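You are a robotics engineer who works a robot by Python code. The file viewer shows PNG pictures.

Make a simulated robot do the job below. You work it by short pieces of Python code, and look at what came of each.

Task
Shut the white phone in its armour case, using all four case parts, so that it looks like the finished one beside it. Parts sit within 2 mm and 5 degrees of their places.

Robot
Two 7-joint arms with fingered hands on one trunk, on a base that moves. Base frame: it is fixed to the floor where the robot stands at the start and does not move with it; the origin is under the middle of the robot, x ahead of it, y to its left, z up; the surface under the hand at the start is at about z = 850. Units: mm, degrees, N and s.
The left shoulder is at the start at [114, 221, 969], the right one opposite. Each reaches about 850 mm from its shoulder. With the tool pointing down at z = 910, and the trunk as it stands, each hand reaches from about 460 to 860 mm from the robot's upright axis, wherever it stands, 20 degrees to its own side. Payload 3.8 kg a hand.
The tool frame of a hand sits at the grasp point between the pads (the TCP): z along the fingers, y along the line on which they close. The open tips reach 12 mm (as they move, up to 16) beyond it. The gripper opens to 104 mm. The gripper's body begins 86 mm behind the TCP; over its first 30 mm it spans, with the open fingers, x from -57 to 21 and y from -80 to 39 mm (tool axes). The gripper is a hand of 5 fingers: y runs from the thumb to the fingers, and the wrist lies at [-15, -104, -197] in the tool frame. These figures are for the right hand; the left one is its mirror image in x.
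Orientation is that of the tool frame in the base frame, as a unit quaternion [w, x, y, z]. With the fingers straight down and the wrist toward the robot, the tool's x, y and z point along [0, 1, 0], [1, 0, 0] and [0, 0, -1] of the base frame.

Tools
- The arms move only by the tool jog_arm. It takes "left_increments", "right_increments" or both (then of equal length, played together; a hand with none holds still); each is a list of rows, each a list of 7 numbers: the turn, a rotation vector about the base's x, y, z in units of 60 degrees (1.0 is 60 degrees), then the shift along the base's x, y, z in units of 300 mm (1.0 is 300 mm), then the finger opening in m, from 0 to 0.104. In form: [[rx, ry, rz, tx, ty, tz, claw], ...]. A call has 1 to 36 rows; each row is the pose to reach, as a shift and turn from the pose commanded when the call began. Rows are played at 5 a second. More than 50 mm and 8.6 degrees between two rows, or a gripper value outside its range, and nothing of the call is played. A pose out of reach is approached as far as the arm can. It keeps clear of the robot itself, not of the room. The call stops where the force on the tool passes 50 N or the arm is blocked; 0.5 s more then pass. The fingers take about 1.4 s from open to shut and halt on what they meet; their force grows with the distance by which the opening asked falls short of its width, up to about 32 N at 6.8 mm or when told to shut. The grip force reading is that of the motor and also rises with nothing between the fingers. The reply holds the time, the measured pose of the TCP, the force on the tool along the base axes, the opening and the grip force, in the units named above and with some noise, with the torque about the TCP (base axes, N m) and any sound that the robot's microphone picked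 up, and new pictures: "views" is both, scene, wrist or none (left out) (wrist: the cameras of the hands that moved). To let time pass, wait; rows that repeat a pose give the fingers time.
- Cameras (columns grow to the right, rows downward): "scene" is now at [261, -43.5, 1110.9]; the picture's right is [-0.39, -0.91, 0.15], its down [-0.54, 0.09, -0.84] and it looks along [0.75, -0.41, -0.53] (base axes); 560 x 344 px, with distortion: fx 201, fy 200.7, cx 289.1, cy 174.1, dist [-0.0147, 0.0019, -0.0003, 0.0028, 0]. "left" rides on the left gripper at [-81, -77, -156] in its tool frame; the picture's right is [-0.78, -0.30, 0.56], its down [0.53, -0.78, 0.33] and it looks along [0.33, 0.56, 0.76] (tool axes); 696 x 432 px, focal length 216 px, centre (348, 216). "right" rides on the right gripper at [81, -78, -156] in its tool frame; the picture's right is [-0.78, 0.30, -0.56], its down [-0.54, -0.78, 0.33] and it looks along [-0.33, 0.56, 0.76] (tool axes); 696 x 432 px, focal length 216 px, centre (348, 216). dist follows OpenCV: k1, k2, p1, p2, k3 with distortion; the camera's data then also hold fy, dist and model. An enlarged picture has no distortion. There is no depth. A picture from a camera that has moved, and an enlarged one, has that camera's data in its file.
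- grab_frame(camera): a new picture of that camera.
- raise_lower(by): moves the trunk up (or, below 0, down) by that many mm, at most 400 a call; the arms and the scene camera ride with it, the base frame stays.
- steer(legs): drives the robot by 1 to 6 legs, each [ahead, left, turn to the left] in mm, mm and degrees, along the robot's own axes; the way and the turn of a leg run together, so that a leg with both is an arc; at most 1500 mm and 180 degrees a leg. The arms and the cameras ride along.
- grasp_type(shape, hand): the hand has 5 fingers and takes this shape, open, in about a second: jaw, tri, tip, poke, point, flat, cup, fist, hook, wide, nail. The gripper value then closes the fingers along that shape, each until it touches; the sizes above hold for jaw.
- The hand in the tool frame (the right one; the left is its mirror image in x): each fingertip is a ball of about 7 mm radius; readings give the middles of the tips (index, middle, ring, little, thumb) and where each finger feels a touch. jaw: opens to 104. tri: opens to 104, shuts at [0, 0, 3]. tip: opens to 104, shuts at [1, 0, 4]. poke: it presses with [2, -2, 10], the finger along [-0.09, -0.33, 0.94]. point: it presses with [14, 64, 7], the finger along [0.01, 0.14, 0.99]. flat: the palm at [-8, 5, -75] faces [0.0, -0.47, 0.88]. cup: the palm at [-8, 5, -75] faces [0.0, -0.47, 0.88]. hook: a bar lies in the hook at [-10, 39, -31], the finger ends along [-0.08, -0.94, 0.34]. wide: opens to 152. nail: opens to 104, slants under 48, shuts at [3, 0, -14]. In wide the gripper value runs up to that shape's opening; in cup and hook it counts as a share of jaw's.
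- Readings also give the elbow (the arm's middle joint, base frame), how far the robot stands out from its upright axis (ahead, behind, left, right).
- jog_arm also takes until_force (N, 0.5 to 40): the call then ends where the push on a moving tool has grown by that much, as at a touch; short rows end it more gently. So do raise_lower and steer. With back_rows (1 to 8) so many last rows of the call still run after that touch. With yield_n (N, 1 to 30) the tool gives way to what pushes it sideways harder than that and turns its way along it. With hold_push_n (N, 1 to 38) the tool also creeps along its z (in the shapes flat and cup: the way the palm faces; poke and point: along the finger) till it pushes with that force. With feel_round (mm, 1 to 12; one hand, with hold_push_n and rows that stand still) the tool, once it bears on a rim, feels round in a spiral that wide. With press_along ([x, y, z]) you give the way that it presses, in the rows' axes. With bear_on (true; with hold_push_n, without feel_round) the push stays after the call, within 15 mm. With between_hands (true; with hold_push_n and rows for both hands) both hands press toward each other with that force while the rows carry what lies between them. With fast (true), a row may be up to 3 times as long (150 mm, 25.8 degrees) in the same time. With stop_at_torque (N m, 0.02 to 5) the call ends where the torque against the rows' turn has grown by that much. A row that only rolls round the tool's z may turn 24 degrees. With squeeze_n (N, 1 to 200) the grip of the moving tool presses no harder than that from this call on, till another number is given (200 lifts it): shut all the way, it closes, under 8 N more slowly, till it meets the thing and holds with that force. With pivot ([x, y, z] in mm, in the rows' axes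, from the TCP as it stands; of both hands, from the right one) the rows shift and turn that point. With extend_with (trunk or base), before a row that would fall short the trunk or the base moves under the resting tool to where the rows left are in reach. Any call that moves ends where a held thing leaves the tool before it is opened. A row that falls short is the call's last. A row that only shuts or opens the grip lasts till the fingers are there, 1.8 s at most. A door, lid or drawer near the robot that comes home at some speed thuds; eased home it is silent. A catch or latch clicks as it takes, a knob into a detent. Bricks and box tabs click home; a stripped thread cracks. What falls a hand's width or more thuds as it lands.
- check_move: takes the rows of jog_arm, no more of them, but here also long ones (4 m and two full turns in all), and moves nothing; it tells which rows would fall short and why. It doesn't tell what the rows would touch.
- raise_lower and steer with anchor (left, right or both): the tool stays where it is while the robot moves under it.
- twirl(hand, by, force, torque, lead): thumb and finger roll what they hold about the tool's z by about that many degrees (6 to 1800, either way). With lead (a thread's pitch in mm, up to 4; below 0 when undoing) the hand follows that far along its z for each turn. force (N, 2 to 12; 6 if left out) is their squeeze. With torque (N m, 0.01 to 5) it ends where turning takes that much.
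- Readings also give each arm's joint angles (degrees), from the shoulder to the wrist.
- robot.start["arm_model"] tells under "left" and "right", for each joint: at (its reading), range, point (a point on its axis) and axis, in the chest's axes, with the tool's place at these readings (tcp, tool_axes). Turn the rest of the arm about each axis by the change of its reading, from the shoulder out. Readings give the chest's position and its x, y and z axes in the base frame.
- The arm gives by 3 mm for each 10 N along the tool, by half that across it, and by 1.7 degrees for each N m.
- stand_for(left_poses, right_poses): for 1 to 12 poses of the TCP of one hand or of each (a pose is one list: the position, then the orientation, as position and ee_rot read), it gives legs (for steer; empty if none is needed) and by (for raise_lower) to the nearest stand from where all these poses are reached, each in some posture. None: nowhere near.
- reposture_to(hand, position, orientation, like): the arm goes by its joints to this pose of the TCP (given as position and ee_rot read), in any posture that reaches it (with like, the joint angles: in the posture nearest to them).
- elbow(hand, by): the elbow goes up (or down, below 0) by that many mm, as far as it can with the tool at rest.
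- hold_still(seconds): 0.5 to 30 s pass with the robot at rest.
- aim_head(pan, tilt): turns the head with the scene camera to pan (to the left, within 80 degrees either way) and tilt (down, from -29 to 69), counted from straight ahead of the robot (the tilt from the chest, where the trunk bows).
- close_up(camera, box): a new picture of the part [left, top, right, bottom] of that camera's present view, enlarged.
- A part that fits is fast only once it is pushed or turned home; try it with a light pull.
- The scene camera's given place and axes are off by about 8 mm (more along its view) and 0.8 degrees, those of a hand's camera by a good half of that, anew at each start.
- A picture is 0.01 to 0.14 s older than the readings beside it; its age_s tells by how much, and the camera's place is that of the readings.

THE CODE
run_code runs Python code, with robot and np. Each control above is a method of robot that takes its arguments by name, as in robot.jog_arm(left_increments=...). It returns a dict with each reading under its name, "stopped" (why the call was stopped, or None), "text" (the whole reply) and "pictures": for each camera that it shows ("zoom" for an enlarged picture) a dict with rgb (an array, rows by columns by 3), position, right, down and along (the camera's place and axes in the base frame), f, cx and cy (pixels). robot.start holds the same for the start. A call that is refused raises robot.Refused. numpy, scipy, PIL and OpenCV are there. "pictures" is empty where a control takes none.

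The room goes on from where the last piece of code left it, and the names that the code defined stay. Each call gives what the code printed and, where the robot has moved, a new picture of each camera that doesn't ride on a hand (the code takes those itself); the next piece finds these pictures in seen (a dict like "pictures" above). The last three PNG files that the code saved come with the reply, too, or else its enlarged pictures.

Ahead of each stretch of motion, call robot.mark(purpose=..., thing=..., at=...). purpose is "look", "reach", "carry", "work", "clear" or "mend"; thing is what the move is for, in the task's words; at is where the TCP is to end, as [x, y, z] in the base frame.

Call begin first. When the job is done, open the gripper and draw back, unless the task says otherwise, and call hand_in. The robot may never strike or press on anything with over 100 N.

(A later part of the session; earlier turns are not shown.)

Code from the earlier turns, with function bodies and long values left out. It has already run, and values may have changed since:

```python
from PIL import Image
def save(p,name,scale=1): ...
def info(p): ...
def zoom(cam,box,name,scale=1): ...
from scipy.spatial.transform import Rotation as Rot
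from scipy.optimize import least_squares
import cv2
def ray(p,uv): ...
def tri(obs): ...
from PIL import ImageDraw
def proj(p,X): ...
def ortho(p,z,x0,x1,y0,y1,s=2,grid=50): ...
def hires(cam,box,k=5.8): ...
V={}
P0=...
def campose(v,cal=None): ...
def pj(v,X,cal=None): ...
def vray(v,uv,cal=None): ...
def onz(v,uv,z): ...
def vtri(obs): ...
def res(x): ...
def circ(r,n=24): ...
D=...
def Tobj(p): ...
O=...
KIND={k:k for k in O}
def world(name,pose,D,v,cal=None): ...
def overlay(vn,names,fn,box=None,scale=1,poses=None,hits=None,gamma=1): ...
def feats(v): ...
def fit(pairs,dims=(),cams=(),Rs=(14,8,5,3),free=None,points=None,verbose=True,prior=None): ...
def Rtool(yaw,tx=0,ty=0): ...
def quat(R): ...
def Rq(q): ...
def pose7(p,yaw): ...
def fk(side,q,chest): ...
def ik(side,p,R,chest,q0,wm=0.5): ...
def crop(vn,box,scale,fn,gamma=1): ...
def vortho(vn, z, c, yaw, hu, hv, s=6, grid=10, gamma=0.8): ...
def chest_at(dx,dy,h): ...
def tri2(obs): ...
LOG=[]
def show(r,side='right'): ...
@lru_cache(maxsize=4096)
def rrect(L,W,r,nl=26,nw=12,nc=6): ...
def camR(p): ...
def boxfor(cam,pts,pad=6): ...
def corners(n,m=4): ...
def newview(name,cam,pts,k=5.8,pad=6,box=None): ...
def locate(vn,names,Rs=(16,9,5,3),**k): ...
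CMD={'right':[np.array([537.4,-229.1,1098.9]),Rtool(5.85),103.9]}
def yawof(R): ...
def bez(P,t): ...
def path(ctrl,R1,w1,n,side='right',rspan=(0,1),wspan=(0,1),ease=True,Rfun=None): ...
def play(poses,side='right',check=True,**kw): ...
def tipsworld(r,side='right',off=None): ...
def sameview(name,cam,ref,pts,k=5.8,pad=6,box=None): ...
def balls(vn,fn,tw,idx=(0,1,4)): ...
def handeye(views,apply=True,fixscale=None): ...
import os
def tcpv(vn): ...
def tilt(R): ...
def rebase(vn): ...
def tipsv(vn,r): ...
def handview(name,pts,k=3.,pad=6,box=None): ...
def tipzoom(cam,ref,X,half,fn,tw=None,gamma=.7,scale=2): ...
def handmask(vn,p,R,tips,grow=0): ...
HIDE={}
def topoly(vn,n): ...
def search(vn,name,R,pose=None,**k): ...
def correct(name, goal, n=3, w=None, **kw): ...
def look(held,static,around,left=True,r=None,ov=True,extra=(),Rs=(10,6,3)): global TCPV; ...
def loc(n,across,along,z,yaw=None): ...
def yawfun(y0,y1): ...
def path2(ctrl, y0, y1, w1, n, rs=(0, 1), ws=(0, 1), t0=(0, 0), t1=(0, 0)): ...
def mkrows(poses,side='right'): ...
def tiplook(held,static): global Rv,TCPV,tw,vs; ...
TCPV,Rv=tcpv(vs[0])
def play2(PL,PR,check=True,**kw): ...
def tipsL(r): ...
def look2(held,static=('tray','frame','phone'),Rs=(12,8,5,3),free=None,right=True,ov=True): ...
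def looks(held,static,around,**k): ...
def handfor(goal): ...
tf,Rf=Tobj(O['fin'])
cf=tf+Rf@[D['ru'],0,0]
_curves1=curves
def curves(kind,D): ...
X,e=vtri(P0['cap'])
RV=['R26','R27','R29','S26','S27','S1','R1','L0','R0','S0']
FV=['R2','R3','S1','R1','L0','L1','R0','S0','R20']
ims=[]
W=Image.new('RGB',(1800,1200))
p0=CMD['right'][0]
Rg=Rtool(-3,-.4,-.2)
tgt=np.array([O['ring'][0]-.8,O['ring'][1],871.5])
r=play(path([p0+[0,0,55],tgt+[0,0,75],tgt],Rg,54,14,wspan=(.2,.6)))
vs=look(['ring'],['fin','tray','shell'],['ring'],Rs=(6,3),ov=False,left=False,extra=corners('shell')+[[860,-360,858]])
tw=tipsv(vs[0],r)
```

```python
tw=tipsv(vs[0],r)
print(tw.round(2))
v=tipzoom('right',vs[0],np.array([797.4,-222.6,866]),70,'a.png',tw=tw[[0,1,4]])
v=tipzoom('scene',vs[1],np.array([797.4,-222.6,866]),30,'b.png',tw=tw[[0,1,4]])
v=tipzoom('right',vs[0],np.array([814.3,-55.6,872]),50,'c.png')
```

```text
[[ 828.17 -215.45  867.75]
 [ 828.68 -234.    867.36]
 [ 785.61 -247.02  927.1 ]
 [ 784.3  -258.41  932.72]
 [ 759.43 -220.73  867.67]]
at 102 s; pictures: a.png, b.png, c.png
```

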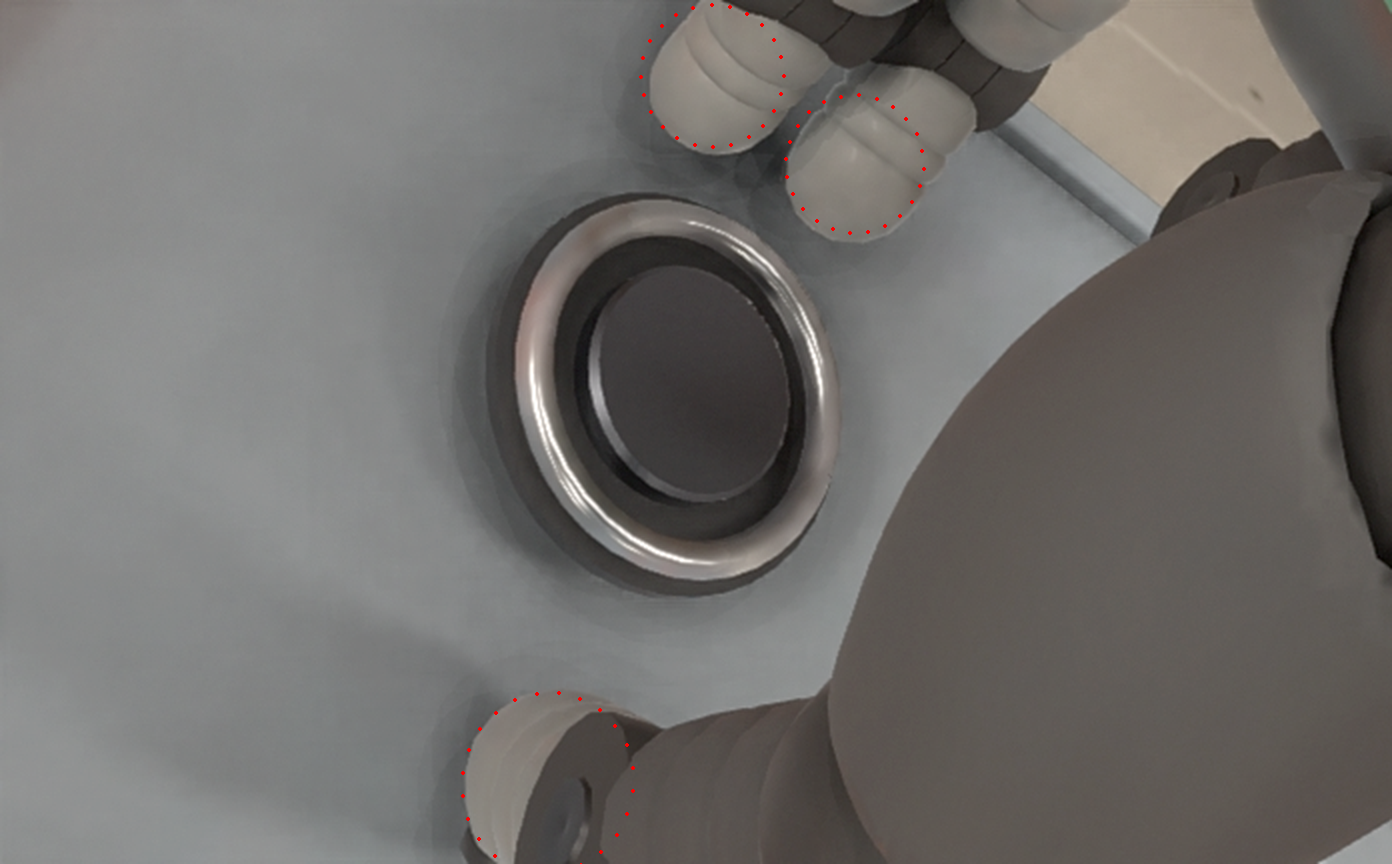

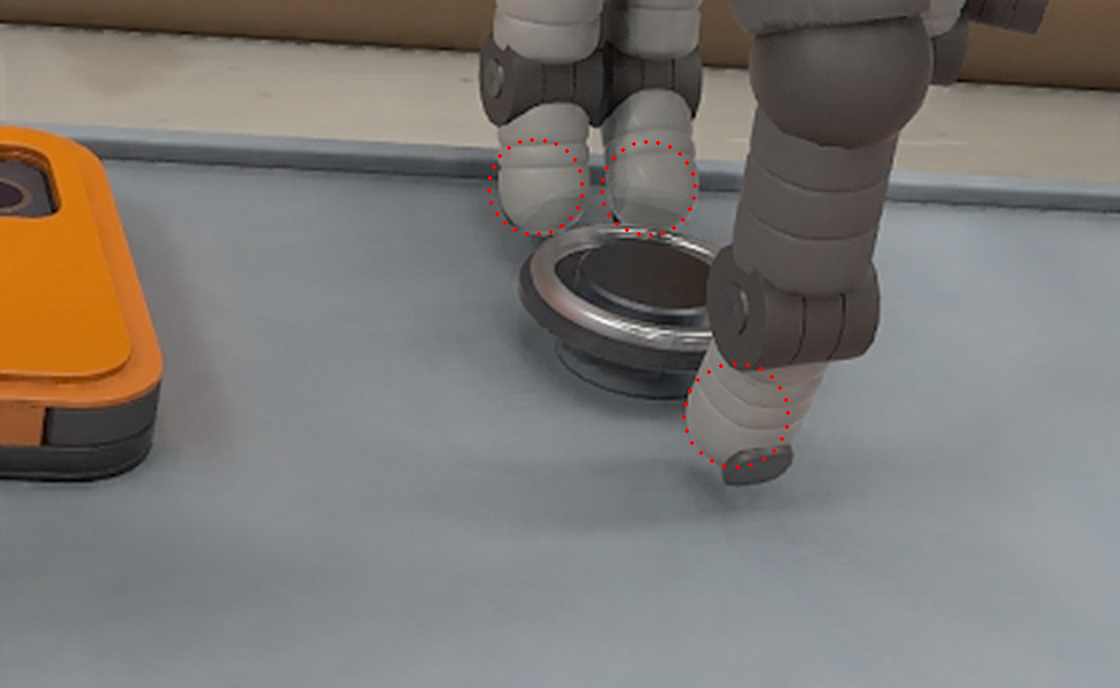

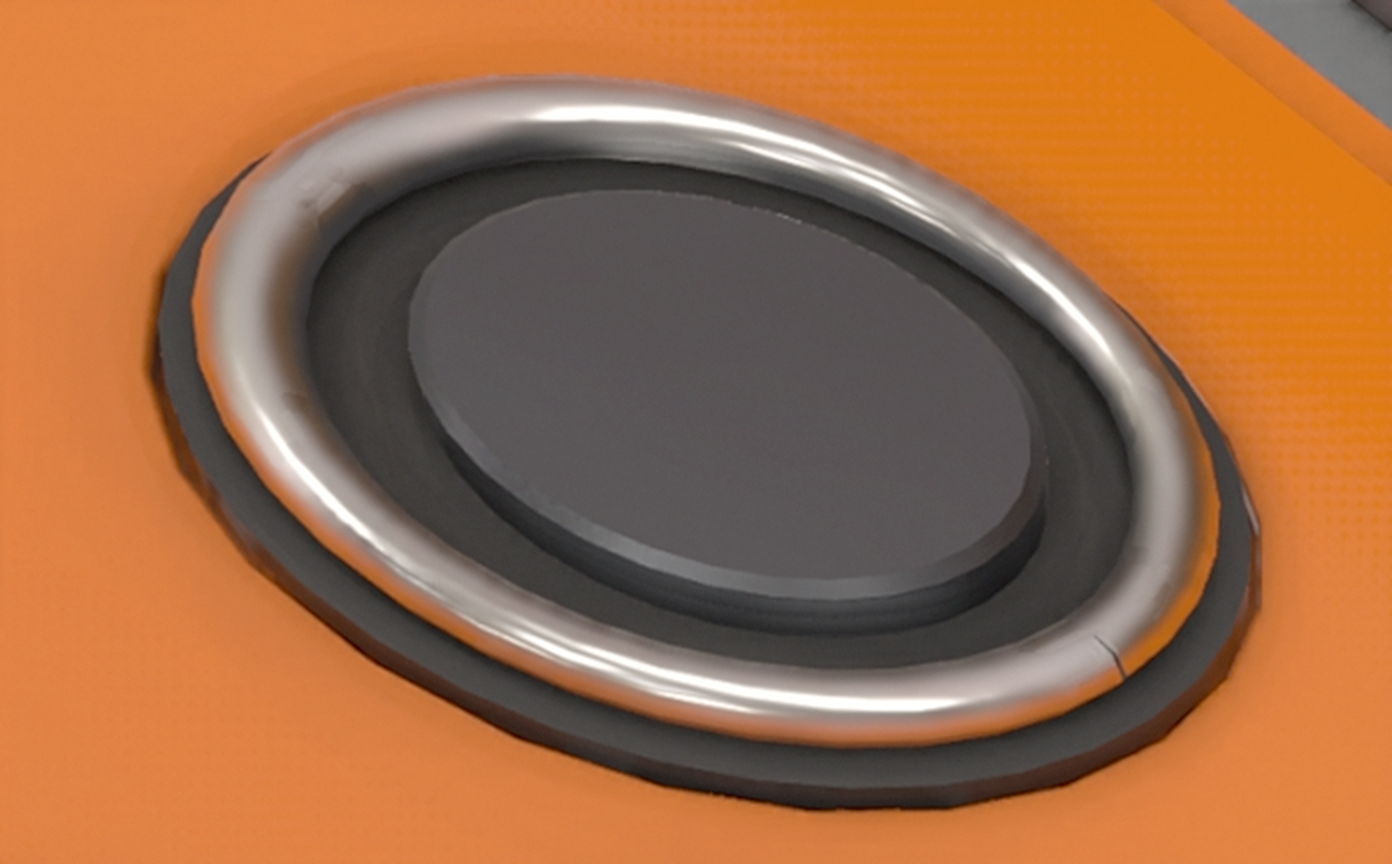

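```python
CMD['right'][0]=TCPV.copy()
R0=CMD['right'][1]
g=np.array([796.9,-222.7,868.8])
robot.mark(purpose='reach',thing='ring (fourth case part)',at=[float(a) for a in g])
P=path([g],R0,47,3)+[(g,R0,28),(g,R0,28),(g,R0,28)]
r=play(P,squeeze_n=7)
vs=look(['ring'],['fin','tray'],['ring'],left=False,ov=False)
tw=tipsv(vs[0],r);print(tw.round(2))
v=tipzoom('right',vs[0],np.array([797.4,-222.6,866]),60,'a.png',tw=tw[[0,1,4]])
v=tipzoom('scene',vs[1],np.array([797.4,-222.6,866]),26,'b.png',tw=tw[[0,1,4]])
```

```text
t 104.3 stopped None pos [796.7, -222.8, 870.9] q [0.008, 0.724, 0.69, 0.001] F [-0.3, -0.1, 1.4] T [-0.03, 0.03, 0.01] w 30.6 gf 6.9
 tips [[9.6, 22.6, 3.7], [-9.3, 23.3, 3.9], [-24.6, -7.1, -60.2], [-35.4, -7.6, -66.1], [-0.1, -23.7, 3.2]] joints [-27.3, 128.3, 50.7, 90.3, 87.0, -57.1, 46.6]
  ['right_touch: [[7.5, 18.8, 3.7], [-6.7, 18.0, 3.8], -, -, [1.9, -18.1, 3.9]]', "right joints allow a turn about the tool's z of: [70.0, -90.0]"]
R34 [  0.   0. 375. 300.] (966, 1191, 3)
S34 [276. 138. 327. 177.] (344, 560, 3)
{'R34': [0.1, -0.03, 0.09, -0.32, 0.59, 0.92], 'S34': [-0.12, -0.14, -0.04, 1.18, -0.88, -1.1]}
tcp [ 797.72 -222.18  868.63] -2.73 [-0.81 -0.47] cmd [ 796.9 -222.7  868.8] -3.0 [-0.4 -0.2]
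ring [ 796.87 -221.82  863.9   -18.02] {'R34': (29, 0.13), 'S34': (16, 0.39)}
[[ 820.8  -213.7   865.17]
 [ 820.6  -232.61  865.13]
 [ 788.63 -245.88  928.92]
 [ 787.54 -256.59  934.9 ]
 [ 774.09 -221.18  865.09]]
at 104 s; pictures: scene, a.png, b.png
```

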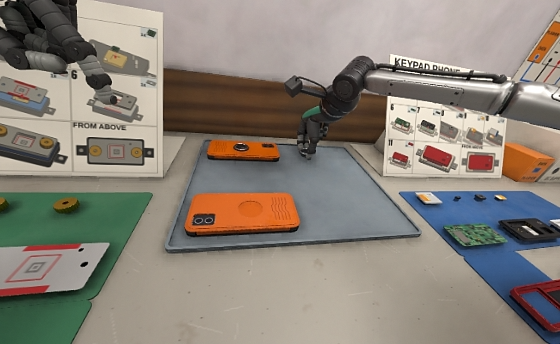

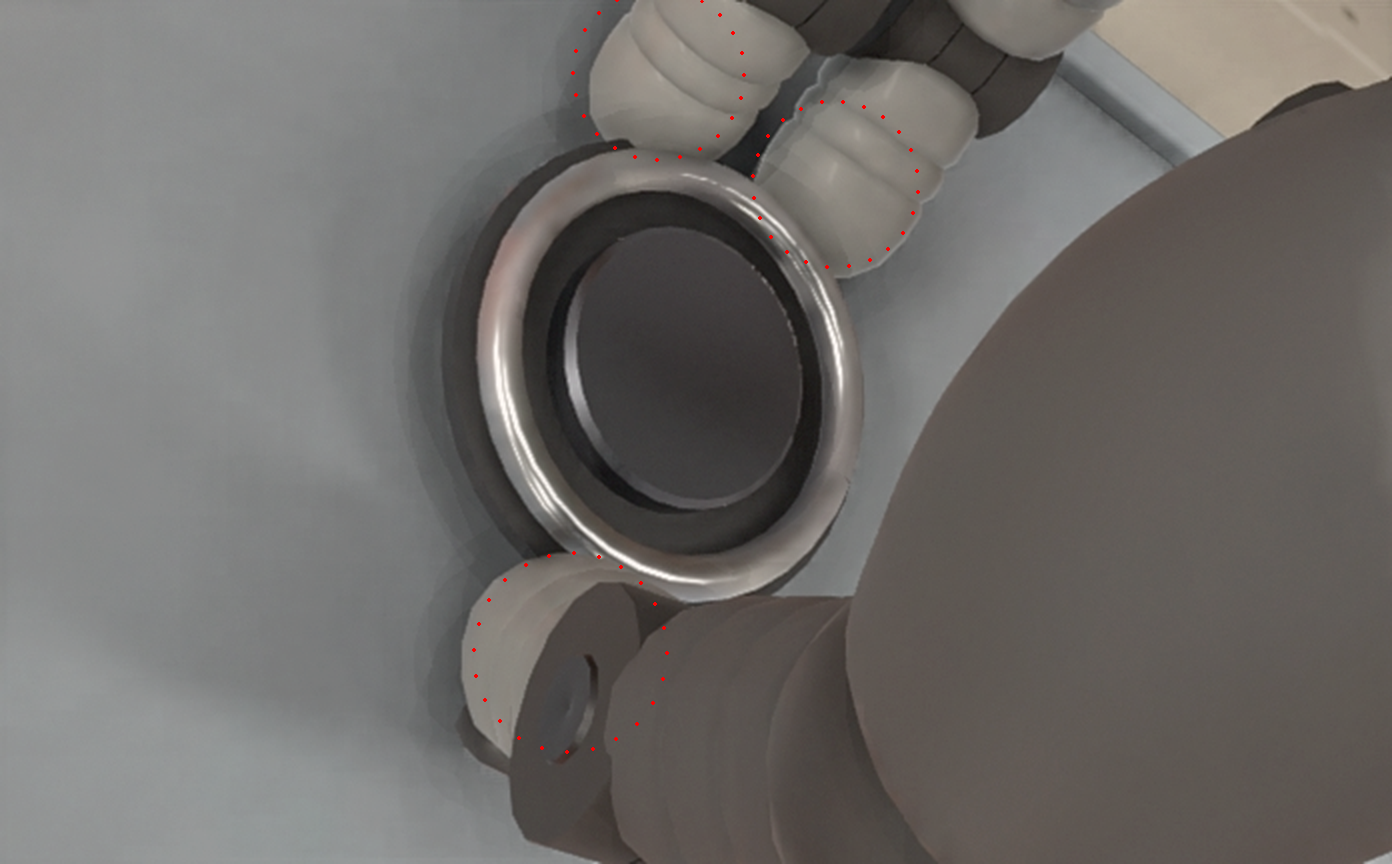

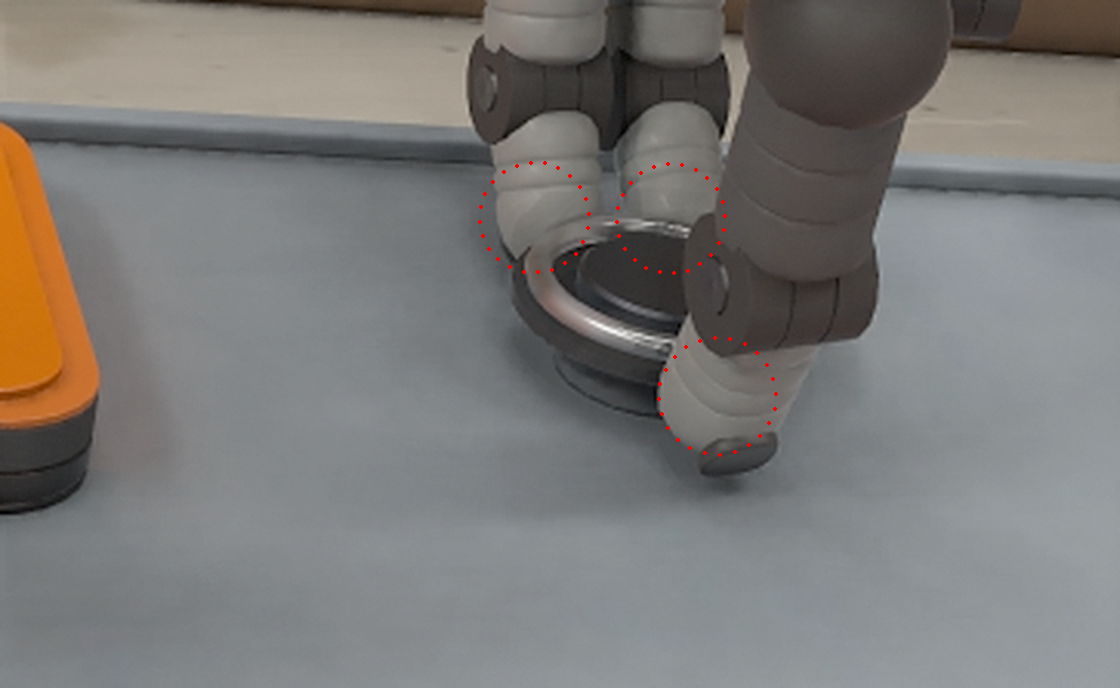

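```python
t,R=Tobj(O['shell']);rc=t+R@np.array([D['ru'],0,0]);print('recess',rc.round(2))
off=np.array(O['ring'][:3])-TCPV;off[2]=863.6-TCPV[2];print(off)
CMD['right'][0]=TCPV.copy()
R0=CMD['right'][1]
g=np.array([rc[0]-off[0],rc[1]-off[1],885.5])
robot.mark(purpose='carry',thing='ring (fourth case part)',at=[float(g[0]),float(g[1]),881.0])
p0=CMD['right'][0]
P=path([p0+[0,0,50],np.array([740,-170,915]),g+[10,-10,45],g],R0,28,14)
print(np.array([p[0] for p in P]).round(1))
r=play(P+[P[-1]])
O['ring']=np.r_[g+off,0]
vs=look(['ring'],['fin','tray','shell'],['ring'],left=False,ov=False,extra=corners('shell'))
tw=tipsv(vs[0],r);print(tw.round(2))
v=tipzoom('right',vs[0],O['ring'][:3],70,'a.png',tw=tw[[0,1,4]])
v=tipzoom('scene',vs[1],O['ring'][:3],40,'b.png',tw=tw[[0,1,4]])
```

```text
recess [597.88 -49.44 868.95]
[-0.85004539  0.3544989  -5.02723597]
[[ 796.7 -221.3  878.6]
 [ 790.8 -216.   891.2]
 [ 778.5 -205.2  901.1]
 [ 762.3 -191.   907.6]
 [ 743.7 -174.8  911.9]
 [ 723.6 -157.5  914.5]
 [ 702.8 -139.5  915.7]
 [ 681.9 -121.6  915.8]
 [ 661.6 -104.2  914.7]
 [ 642.7  -88.   912.2]
 [ 625.9  -73.6  908.1]
 [ 612.1  -61.7  902.1]
 [ 602.7  -53.4  893.9]
 [ 598.7  -49.8  885.5]]
t 107.6 stopped None pos [598.4, -52.6, 886.4] q [0.008, 0.724, 0.69, 0.001] F [0.2, 1.3, -0.2] T [0.03, -0.01, -0.01] w 30.5 gf 6.6
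 tips [[7.5, 22.1, 3.9], [-8.5, 22.4, 2.9], [-25.3, -5.1, -65.6], [-36.8, -5.7, -69.8], [-0.1, -23.7, 3.2]] joints [-14.4, 136.1, 58.6, 128.5, 86.2, -72.9, 88.7]
  ['right_touch: [[7.1, 18.0, 4.5], [-7.3, 16.3, 3.2], -, -, [1.0, -17.8, 3.7]]', "right joints allow a turn about the tool's z of: [40.0, -160.0]"]
R35 [195.  69. 432. 350.] (993, 1053, 3)
S35 [164. 179. 313. 254.] (561, 991, 3)
{'R35': [-0.06, 0.04, 0.08, 1.22, -0.7, 0.23], 'S35': [0.01, 0.05, 0.01, -0.59, 0.06, -0.12]}
tcp [598.7  -51.67 885.58] -2.86 [-0.64 -0.59] cmd [598.73 -49.79 885.5 ] -3.0 [-0.4 -0.2]
ring [596.87 -51.34 878.85  -1.32] {'R35': (31, 0.22), 'S35': (13, 0.38)}
[[621.19 -45.33 881.86]
 [620.68 -61.31 883.02]
 [591.64 -75.97 951.38]
 [590.42 -87.38 955.69]
 [575.06 -50.62 882.12]]
at 108 s; pictures: scene, a.png, b.png
```

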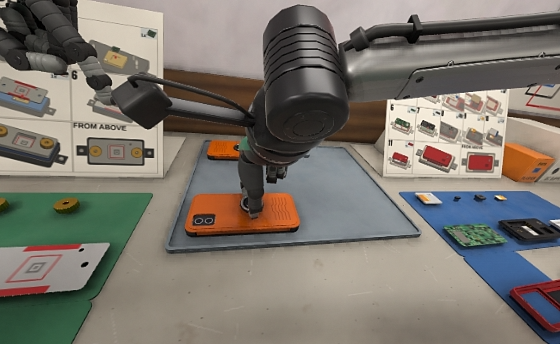

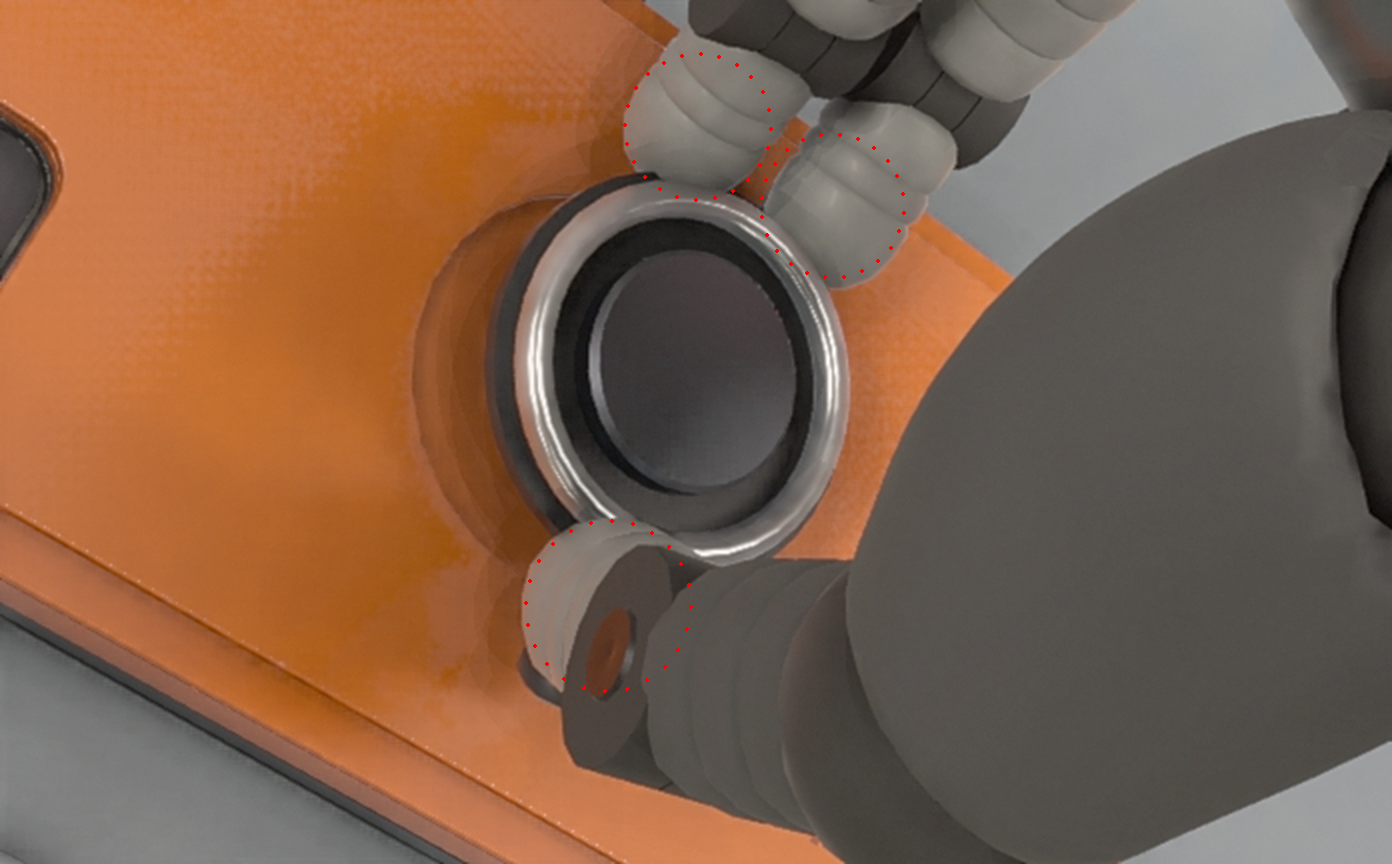

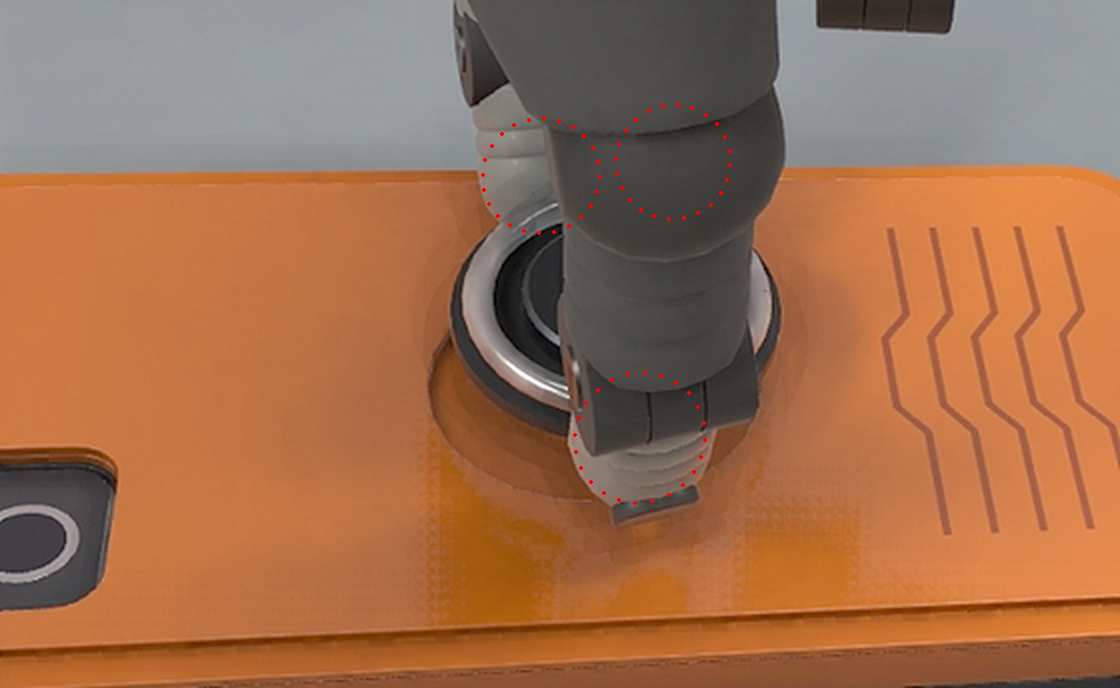

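```python
O['ring']=np.array([597.5,-52.0,880.0,0,0,0])
vs=look([],['fin','tray','shell'],['ring'],left=True,ov=False,extra=corners('shell'))
def cropbox(vn,X,h):
    v=V[vn];o,_=campose(v);c=pj(v,X);s=np.linalg.norm(pj(v,X+[0,h,0])-c);s=max(s,np.linalg.norm(pj(v,X+[h,0,0])-c));return [c[0]-s,c[1]-s*.8,c[0]+s,c[1]+s*.8],700/(2*s)
def ov3(names,X,h=32,views=None,fn='a.png',gamma=.7):
    ims=[]
    for vn in views or vs:
        b,s=cropbox(vn,X,h);overlay(vn,names,'_t.png',b,s,gamma=gamma);ims.append(Image.open('_t.png').copy())
    W=sum(i.width for i in ims);im=Image.new('RGB',(W,max(i.height for i in ims)));x=0
    for i in ims: im.paste(i,(x,0));x+=i.width
    im.save(fn)
fit([(v,'ring') for v in vs],Rs=(10,6,4,3),free={'ring':[0,1,2,4,5]})
ov3(['ring'],O['ring'][:3],fn='a.png')
ov3([],O['ring'][:3],fn='b.png')
import os; os.remove('_t.png')
```

```text
R36 [195.  69. 432. 350.] (993, 1053, 3)
S36 [164. 179. 313. 254.] (561, 991, 3)
L36 [257. 134. 395. 288.] (702, 697, 3)
{'R36': [-0.07, 0.04, 0.08, 1.23, -0.71, 0.22], 'S36': [0.01, 0.05, 0.0, -0.63, 0.05, -0.14], 'L36': [-0.09, -0.01, 0.08, -0.83, 0.23, -0.13]}
tcp [598.7  -51.67 885.59] -2.86 [-0.64 -0.59] cmd [598.73 -49.79 885.5 ] -3.0 [-0.4 -0.2]
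ring [597.76 -51.66 878.91   0.    -4.13   1.59] {'R36': (33, 0.23), 'S36': (13, 0.42), 'L36': (29, 0.21)}
at 108 s; pictures: none, as the robot has not moved
```

```python
def ov3(names,X,h=32,views=None,fn='a.png',gamma=.7):
    ims=[]
    for vn in views or vs:
        b,s=cropbox(vn,X,h);overlay(vn,names,fn,b,s,gamma=gamma);ims.append(Image.open(fn).convert('RGB').copy())
    W=sum(i.width for i in ims);im=Image.new('RGB',(W,max(i.height for i in ims)));x=0
    for i in ims: im.paste(i,(x,0));x+=i.width
    im.save(fn)
ov3(['ring','shell'],O['ring'][:3],fn='a.png')
ov3([],O['ring'][:3],fn='b.png')
```

```text
at 108 s; pictures: none, as the robot has not moved
```

```python
print(os.getcwd(), [f for f in os.listdir('.') if f in('a.png','b.png')], Image.open('a.png').size)
im=Image.open('a.png').convert('RGB');im.resize((im.width*2//3,im.height*2//3),Image.LANCZOS).save('a2.png')
im=Image.open('b.png').convert('RGB');im.resize((im.width*2//3,im.height*2//3),Image.LANCZOS).save('b2.png')
```

```text
/workdir/runs/start0 ['a.png', 'b.png'] (2100, 559)
at 108 s; pictures: a2.png, b2.png
```

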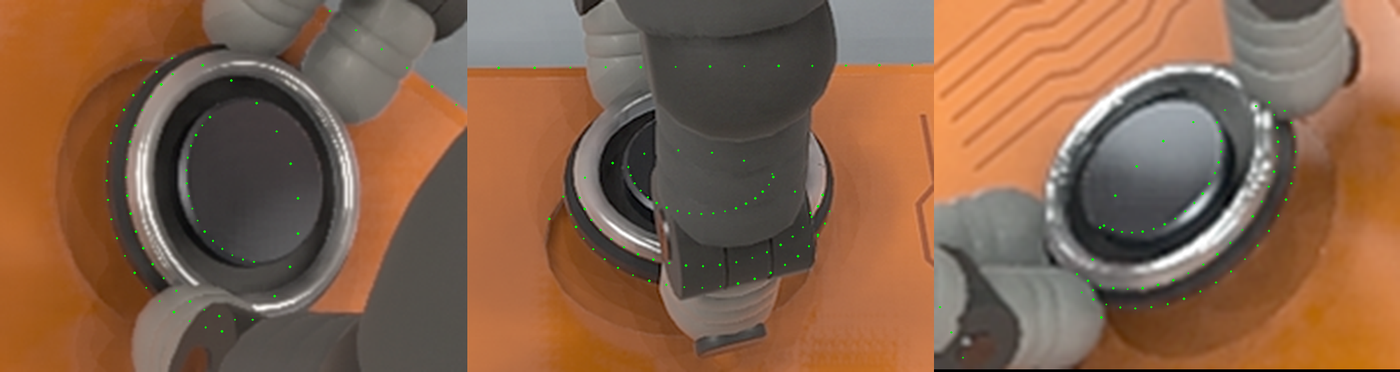

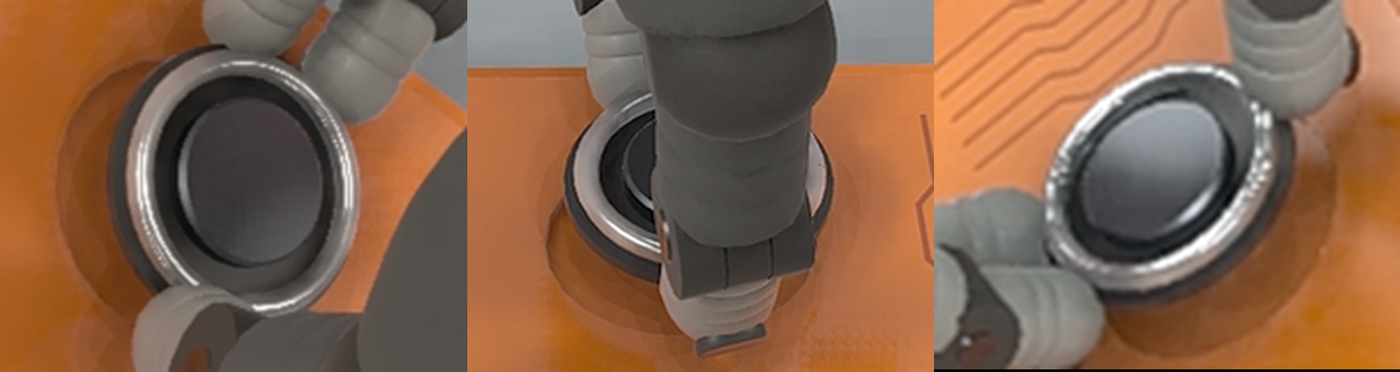

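```python
from scipy.ndimage import map_coordinates, gaussian_filter
G=dict(Rc=15.9,rt=1.9,zc=3.8,gr=18.6,gt=2.2,cr=9.9,cz=5.8)
def ringpts(p,g,o,n=72):
    t=np.array(p[:3]);R=Rot.from_rotvec(np.radians([p[3],p[4],0])).as_matrix();a=np.arange(n)/n*2*np.pi
    rad=np.c_[np.cos(a),np.sin(a),0*a]@R.T;tan=np.c_[-np.sin(a),np.cos(a),0*a]@R.T;ax=R[:,2]
    C=t+g['Rc']*rad+g['zc']*ax;e=C-o;e/=np.linalg.norm(e,axis=1)[:,None];nn=np.cross(e,tan);nn/=np.linalg.norm(nn,axis=1)[:,None];nn*=np.sign((nn*rad).sum(1))[:,None]
    facing=-(e*rad).sum(1)
    return {'in':(C-g['rt']*nn,nn,facing>-.15,'lum',1),'out':(C+g['rt']*nn,nn,facing>.1,'lum',-1),'outf':(C+g['rt']*nn,nn,facing<-.25,'sat',1),
            'bot':(t+g['gr']*rad,nn,facing>.12,'lum',1),'capf':(t+g['cr']*rad+g['cz']*ax,nn,facing<-.15,'lum',-1)}
def chans(vn):
    v=V[vn]
    if '_ch' not in v:
        a=v['rgb'].astype(float);l=np.log(a.mean(2)+12);s=(a[...,0]-a[...,2])/(a.sum(2)+30)*3
        v['_ch']={'lum':gaussian_filter(l,1.),'sat':gaussian_filter(s,1.)}
    return v['_ch']
def ringobs(vn,p,g,Rmm,occl):
    v=V[vn];o,_=campose(v);out={}
    for k,(X,nn,vis,ch,pol) in ringpts(p,g,o).items():
        q=pj(v,X);n2=pj(v,X+nn)-q;s=np.linalg.norm(n2,axis=1);n2/=s[:,None];idx=[];Q=[]
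        for i in np.nonzero(vis)[0]:
            if occl(vn,q[i]): continue
            u=np.linspace(-Rmm,Rmm,41)*s[i];pp=q[i]+u[:,None]*n2[i];val=map_coordinates(chans(vn)[ch],[pp[:,1],pp[:,0]],order=1,mode='nearest');gd=pol*np.gradient(val,u/s[i]);j=np.argmax(gd)
            if 0<j<40 and gd[j]>.25: idx.append(i);Q.append(pp[j])
        if idx: out[k]=(np.array(idx),np.array(Q),n2[idx],s[idx])
    return out
OCC={}
def occl(vn,q):
    return any(cv2.pointPolygonTest(np.array(P,np.float32),(float(q[0]),float(q[1])),False)>=0 for P in OCC.get(vn,[]))
def ringfit(groups,gd=(),Rs=(1.5,1,.7,.5),fixtilt=()):
    # groups: list of [pose, views]
    for Rm in Rs:
        ob=[{vn:ringobs(vn,p,G,Rm,occl) for vn in w} for p,w in groups]
        def res(x,split=False):
            g=dict(G);g.update(zip(gd,x[5*len(groups):]));rr={}
            for i,(p,w) in enumerate(groups):
                pp=x[5*i:5*i+5]
                if i in fixtilt: rr[i]=pp[3:5]*5
                for vn in w:
                    M=ringpts(pp,g,campose(V[vn])[0])
                    for k,(idx,Q,n2,s) in ob[i][vn].items(): rr[(vn,k)]=((pj(V[vn],M[k][0][idx])-Q)*n2).sum(1)/s
            return rr if split else np.concatenate(list(rr.values())+[[(g[k]-G[k])*.2 for k in gd]])
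        s=least_squares(res,np.r_[np.concatenate([p for p,_ in groups]),[G[k] for k in gd]],loss='cauchy',f_scale=.15)
        for i,gp in enumerate(groups): gp[0]=s.x[5*i:5*i+5]
        sp=res(s.x,True);G.update(zip(gd,s.x[5*len(groups):]))
    for p,w in groups: print(np.round(p,2),w)
    print({k:(len(v),round(float(np.median(abs(v))),2)) for k,v in sp.items()})
    if gd: print({k:round(float(G[k]),2) for k in G})
    return groups
def ringov(p,views,fn,h=28,size=460):
    ims=[]
    for vn in views:
        v=V[vn];b,s=cropbox(vn,np.array(p[:3])+[0,0,2],h);b=[int(a) for a in b];s=s*size/700
        im=Image.fromarray((255*(v['rgb']/255.)**.7).astype(np.uint8)).crop(b);im=im.resize((int(im.width*s),int(im.height*s)),Image.LANCZOS);d=ImageDraw.Draw(im)
        for k,(X,nn,vis,ch,pol) in ringpts(p,G,campose(v)[0]).items():
            for q in pj(v,X[vis]):
                col=(255,0,0) if occl(vn,q) else (0,255,0);q=(q+.5-b[:2])*s;d.ellipse([q[0]-1,q[1]-1,q[0]+1,q[1]+1],fill=col)
        ims.append(im)
    im=Image.new('RGB',(sum(i.width for i in ims),max(i.height for i in ims)));x=0
    for i in ims: im.paste(i,(x,0));x+=i.width
    im.save(fn)
def occ_from_hand(vn,p,R,tips):
    v=V[vn];o,_=campose(v);out=[]
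    for j in (0,1,4):
        c=np.array(tips[j],float);sg=np.sign(c[1]);pts=[]
        for cc,rad in ((c,7.2),(c+[0,sg*5,-14],9),(c+[-2,sg*6,-45],11 if j==4 else 9)):
            w=p+R@cc;e=w-o;e/=np.linalg.norm(e);a=np.cross(e,[0,0,1]);a/=np.linalg.norm(a);b=np.cross(e,a);tt=np.arange(16)/16*2*np.pi
            pts.append(pj(v,w+rad*(np.cos(tt)[:,None]*a+np.sin(tt)[:,None]*b)))
        out.append(cv2.convexHull(np.concatenate(pts).astype(np.float32))[:,0])
    OCC[vn]=out
for ref,views in (('R33',['R33','S33']),('R36',vs)):
    p,R=tcpv(ref)
    for vn in views: occ_from_hand(vn,p,R,V[ref]['read']['right_fingertips'])
g0=[np.array([797.39,-222.6,863.41,0,0]),['R33','S33']]
ringfit([g0],gd=('Rc','rt','zc','cr','cz'),fixtilt=(0,))
ringov(g0[0],g0[1],'a2.png',size=690)
g1=[np.array([597.7,-51.8,880,0,0]),list(vs)]
ringfit([g1],Rs=(2,1.5,1,.7,.5))
ringov(g1[0],g1[1],'b2.png')
```

```text
[ 797.29 -222.28  863.72    0.     -0.  ] ['R33', 'S33']
{0: (2, 0.02), ('R33', 'in'): (25, 0.07), ('R33', 'out'): (29, 0.03), ('R33', 'bot'): (29, 0.07), ('R33', 'capf'): (33, 0.06), ('S33', 'in'): (24, 0.23), ('S33', 'out'): (21, 0.15), ('S33', 'bot'): (9, 0.13)}
{'Rc': 15.96, 'rt': 1.67, 'zc': 3.96, 'gr': 18.6, 'gt': 2.2, 'cr': 10.84, 'cz': 5.45}
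[597.92 -51.29 878.88   0.07  -5.02] ['R36', 'S36', 'L36']
{('R36', 'in'): (19, 0.05), ('R36', 'out'): (21, 0.12), ('R36', 'outf'): (14, 0.09), ('R36', 'bot'): (10, 0.12), ('R36', 'capf'): (27, 0.13), ('S36', 'in'): (15, 0.05), ('S36', 'out'): (15, 0.06), ('S36', 'outf'): (4, 0.12), ('S36', 'bot'): (14, 0.13), ('S36', 'capf'): (9, 0.05), ('L36', 'in'): (36, 0.18), ('L36', 'out'): (24, 0.19), ('L36', 'outf'): (22, 0.15), ('L36', 'bot'): (6, 0.13), ('L36', 'capf'): (31, 0.2)}
at 108 s; pictures: a2.png, b2.png
```

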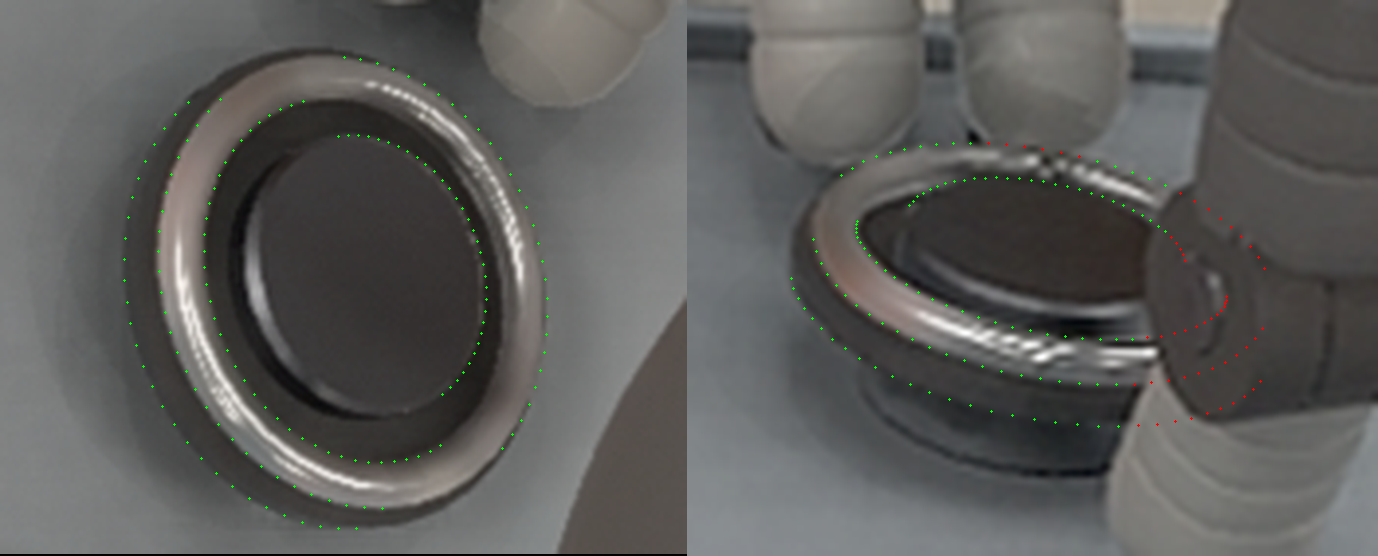

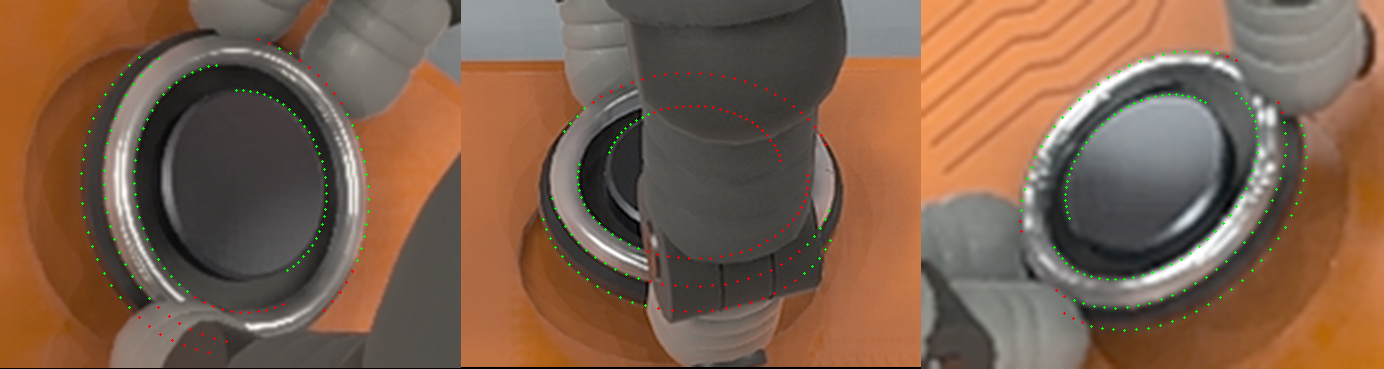

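```python
fit([(v,'shell') for v in vs],Rs=(6,3),free={'shell':[0,1,3]})
t,R=Tobj(O['shell']);rc=t+R@np.array([D['ru'],0,0]);print('recess',rc.round(2))
CMD['right'][0]=TCPV.copy();R0=CMD['right'][1]
d=np.array([rc[0]-.3-g1[0][0],rc[1]-g1[0][1],881.4-TCPV[2]]);print(d)
g=TCPV+d
P=path([g],R0,28,3)
r=play(P+[P[-1]])
def ringlook(p0,left=True,fn='b2.png',Rs=(2,1.5,1,.7,.5)):
    global vs
    O['ring']=np.r_[p0[:3],0]
    vs=look([],['fin','tray','shell'],['ring'],left=left,ov=False,extra=corners('shell'))
    p,R=tcpv(vs[0])
    for vn in vs: occ_from_hand(vn,p,R,LOG[-1]['right_fingertips'])
    gq=[np.array(p0,float),list(vs)];ringfit([gq],Rs=Rs);ringov(gq[0],gq[1],fn);print('ring - recess',(gq[0][:3]-rc).round(2));return gq
g2=ringlook(g1[0]+np.r_[d,0,0])
```

```text
shell [598.65 -41.62 868.95  -5.53  -0.1    0.  ] {'R36': (90, 0.29), 'S36': (133, 0.24), 'L36': (80, 0.38)}
recess [597.89 -49.43 868.95]
[-0.32934875  1.85271313 -4.18869872]
t 108.5 stopped None pos [598.3, -50.1, 880.9] q [0.008, 0.724, 0.69, 0.0] F [0.1, 0.9, -0.1] T [-0.03, 0.05, 0.0] w 30.7 gf 7.5
 tips [[7.5, 22.1, 3.9], [-8.5, 22.4, 2.9], [-25.5, -3.4, -64.3], [-36.8, -5.7, -69.8], [1.1, -24.2, 2.6]] joints [-14.7, 136.5, 58.3, 128.7, 85.7, -72.6, 89.4]
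  ['right_touch: [[7.2, 17.3, 2.9], [-7.6, 16.9, 4.1], -, -, [0.9, -18.2, 3.3]]', "right joints allow a turn about the tool's z of: [40.0, -160.0]"]
R37 [195.  68. 433. 352.] (1002, 1053, 3)
S37 [164. 179. 313. 254.] (561, 991, 3)
L37 [257. 137. 396. 288.] (697, 696, 3)
{'R37': [-0.12, -0.03, -0.02, -0.3, 0.28, -0.81], 'S37': [0.01, 0.04, 0.0, -0.56, 0.03, -0.09], 'L37': [-0.09, -0.02, 0.1, -0.83, 0.16, -0.09]}
tcp [597.91 -50.07 881.57] -2.83 [-0.57 -0.6 ] cmd [598.37 -49.82 881.4 ] -3.0 [-0.4 -0.2]
[597.13 -49.21 874.82   0.22  -5.05] ['R37', 'S37', 'L37']
{('R37', 'in'): (19, 0.08), ('R37', 'out'): (21, 0.12), ('R37', 'outf'): (13, 0.05), ('R37', 'bot'): (14, 0.05), ('R37', 'capf'): (29, 0.1), ('S37', 'in'): (14, 0.08), ('S37', 'out'): (16, 0.03), ('S37', 'outf'): (4, 0.11), ('S37', 'bot'): (14, 0.18), ('S37', 'capf'): (8, 0.06), ('L37', 'in'): (33, 0.13), ('L37', 'out'): (23, 0.14), ('L37', 'outf'): (24, 0.14), ('L37', 'bot'): (8, 0.21), ('L37', 'capf'): (30, 0.12)}
ring - recess [-0.76  0.22  5.87]
at 109 s; pictures: scene, b2.png
```

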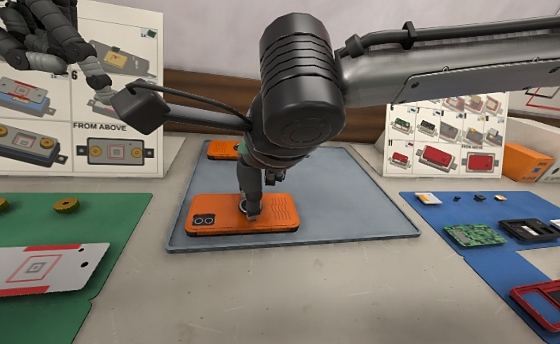

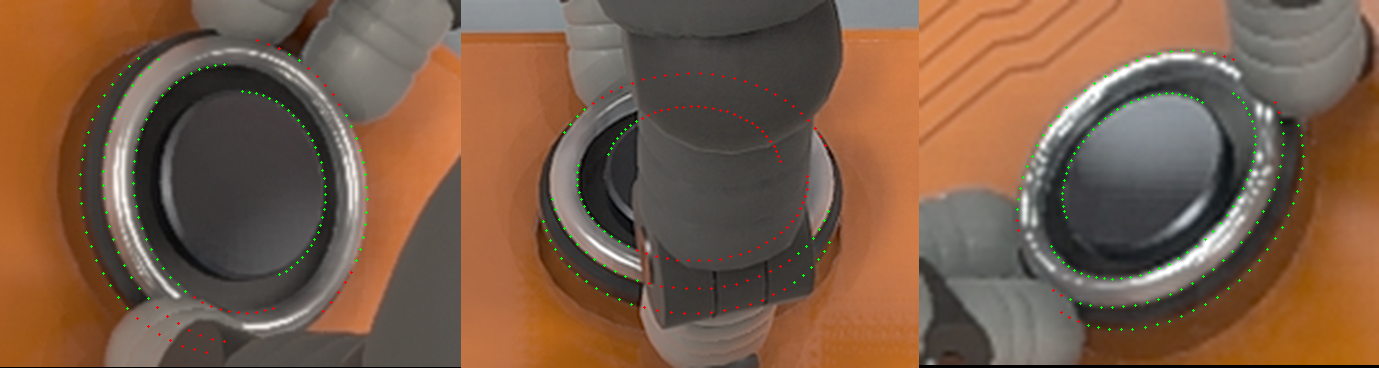

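```python
p0,R0,_=CMD['right']
r=play([(p0,R0,31.5),(p0,R0,35),(p0,R0,38.5),(p0,R0,38.5)])
g3=ringlook(np.array([rc[0],rc[1],868.3,0,0]))
v=tipzoom('right',vs[0],rc,60,'a2.png')
```

```text
t 110.2 stopped None pos [598.4, -50.1, 881.1] q [0.007, 0.724, 0.69, 0.0] F [0.0, 0.2, 0.6] T [-0.01, 0.02, -0.01] w 38.0 gf 0.0
 tips [[9.5, 26.3, 4.0], [-8.9, 26.1, 4.5], [-24.0, -6.7, -56.3], [-36.5, -8.2, -63.8], [-0.3, -27.3, 2.2]] joints [-14.7, 136.5, 58.3, 128.7, 85.7, -72.6, 89.5]
  ["right joints allow a turn about the tool's z of: [40.0, -160.0]"]
R38 [195.  68. 433. 352.] (1002, 1053, 3)
S38 [164. 179. 313. 254.] (561, 991, 3)
L38 [257. 138. 398. 288.] (693, 696, 3)
{'R38': [-0.11, -0.03, -0.02, -0.31, 0.38, -0.79], 'S38': [-0.0, 0.04, -0.0, -0.56, -0.07, -0.09], 'L38': [-0.13, -0.02, 0.15, -0.83, -0.2, -0.4]}
tcp [597.96 -50.01 881.71] -2.84 [-0.61 -0.56] cmd [598.37 -49.82 881.4 ] -3.0 [-0.4 -0.2]
[597.46 -48.97 868.54   0.41   0.09] ['R38', 'S38', 'L38']
{('R38', 'in'): (26, 0.06), ('R38', 'out'): (20, 0.1), ('R38', 'outf'): (29, 0.07), ('R38', 'bot'): (23, 0.12), ('R38', 'capf'): (33, 0.11), ('S38', 'in'): (16, 0.11), ('S38', 'out'): (14, 0.06), ('S38', 'outf'): (10, 0.12), ('S38', 'bot'): (13, 0.17), ('S38', 'capf'): (10, 0.11), ('L38', 'in'): (34, 0.14), ('L38', 'out'): (22, 0.21), ('L38', 'outf'): (28, 0.14), ('L38', 'bot'): (14, 0.3), ('L38', 'capf'): (30, 0.11)}
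ring - recess [-0.43  0.47 -0.41]
at 110 s; pictures: scene, b2.png, a2.png
```

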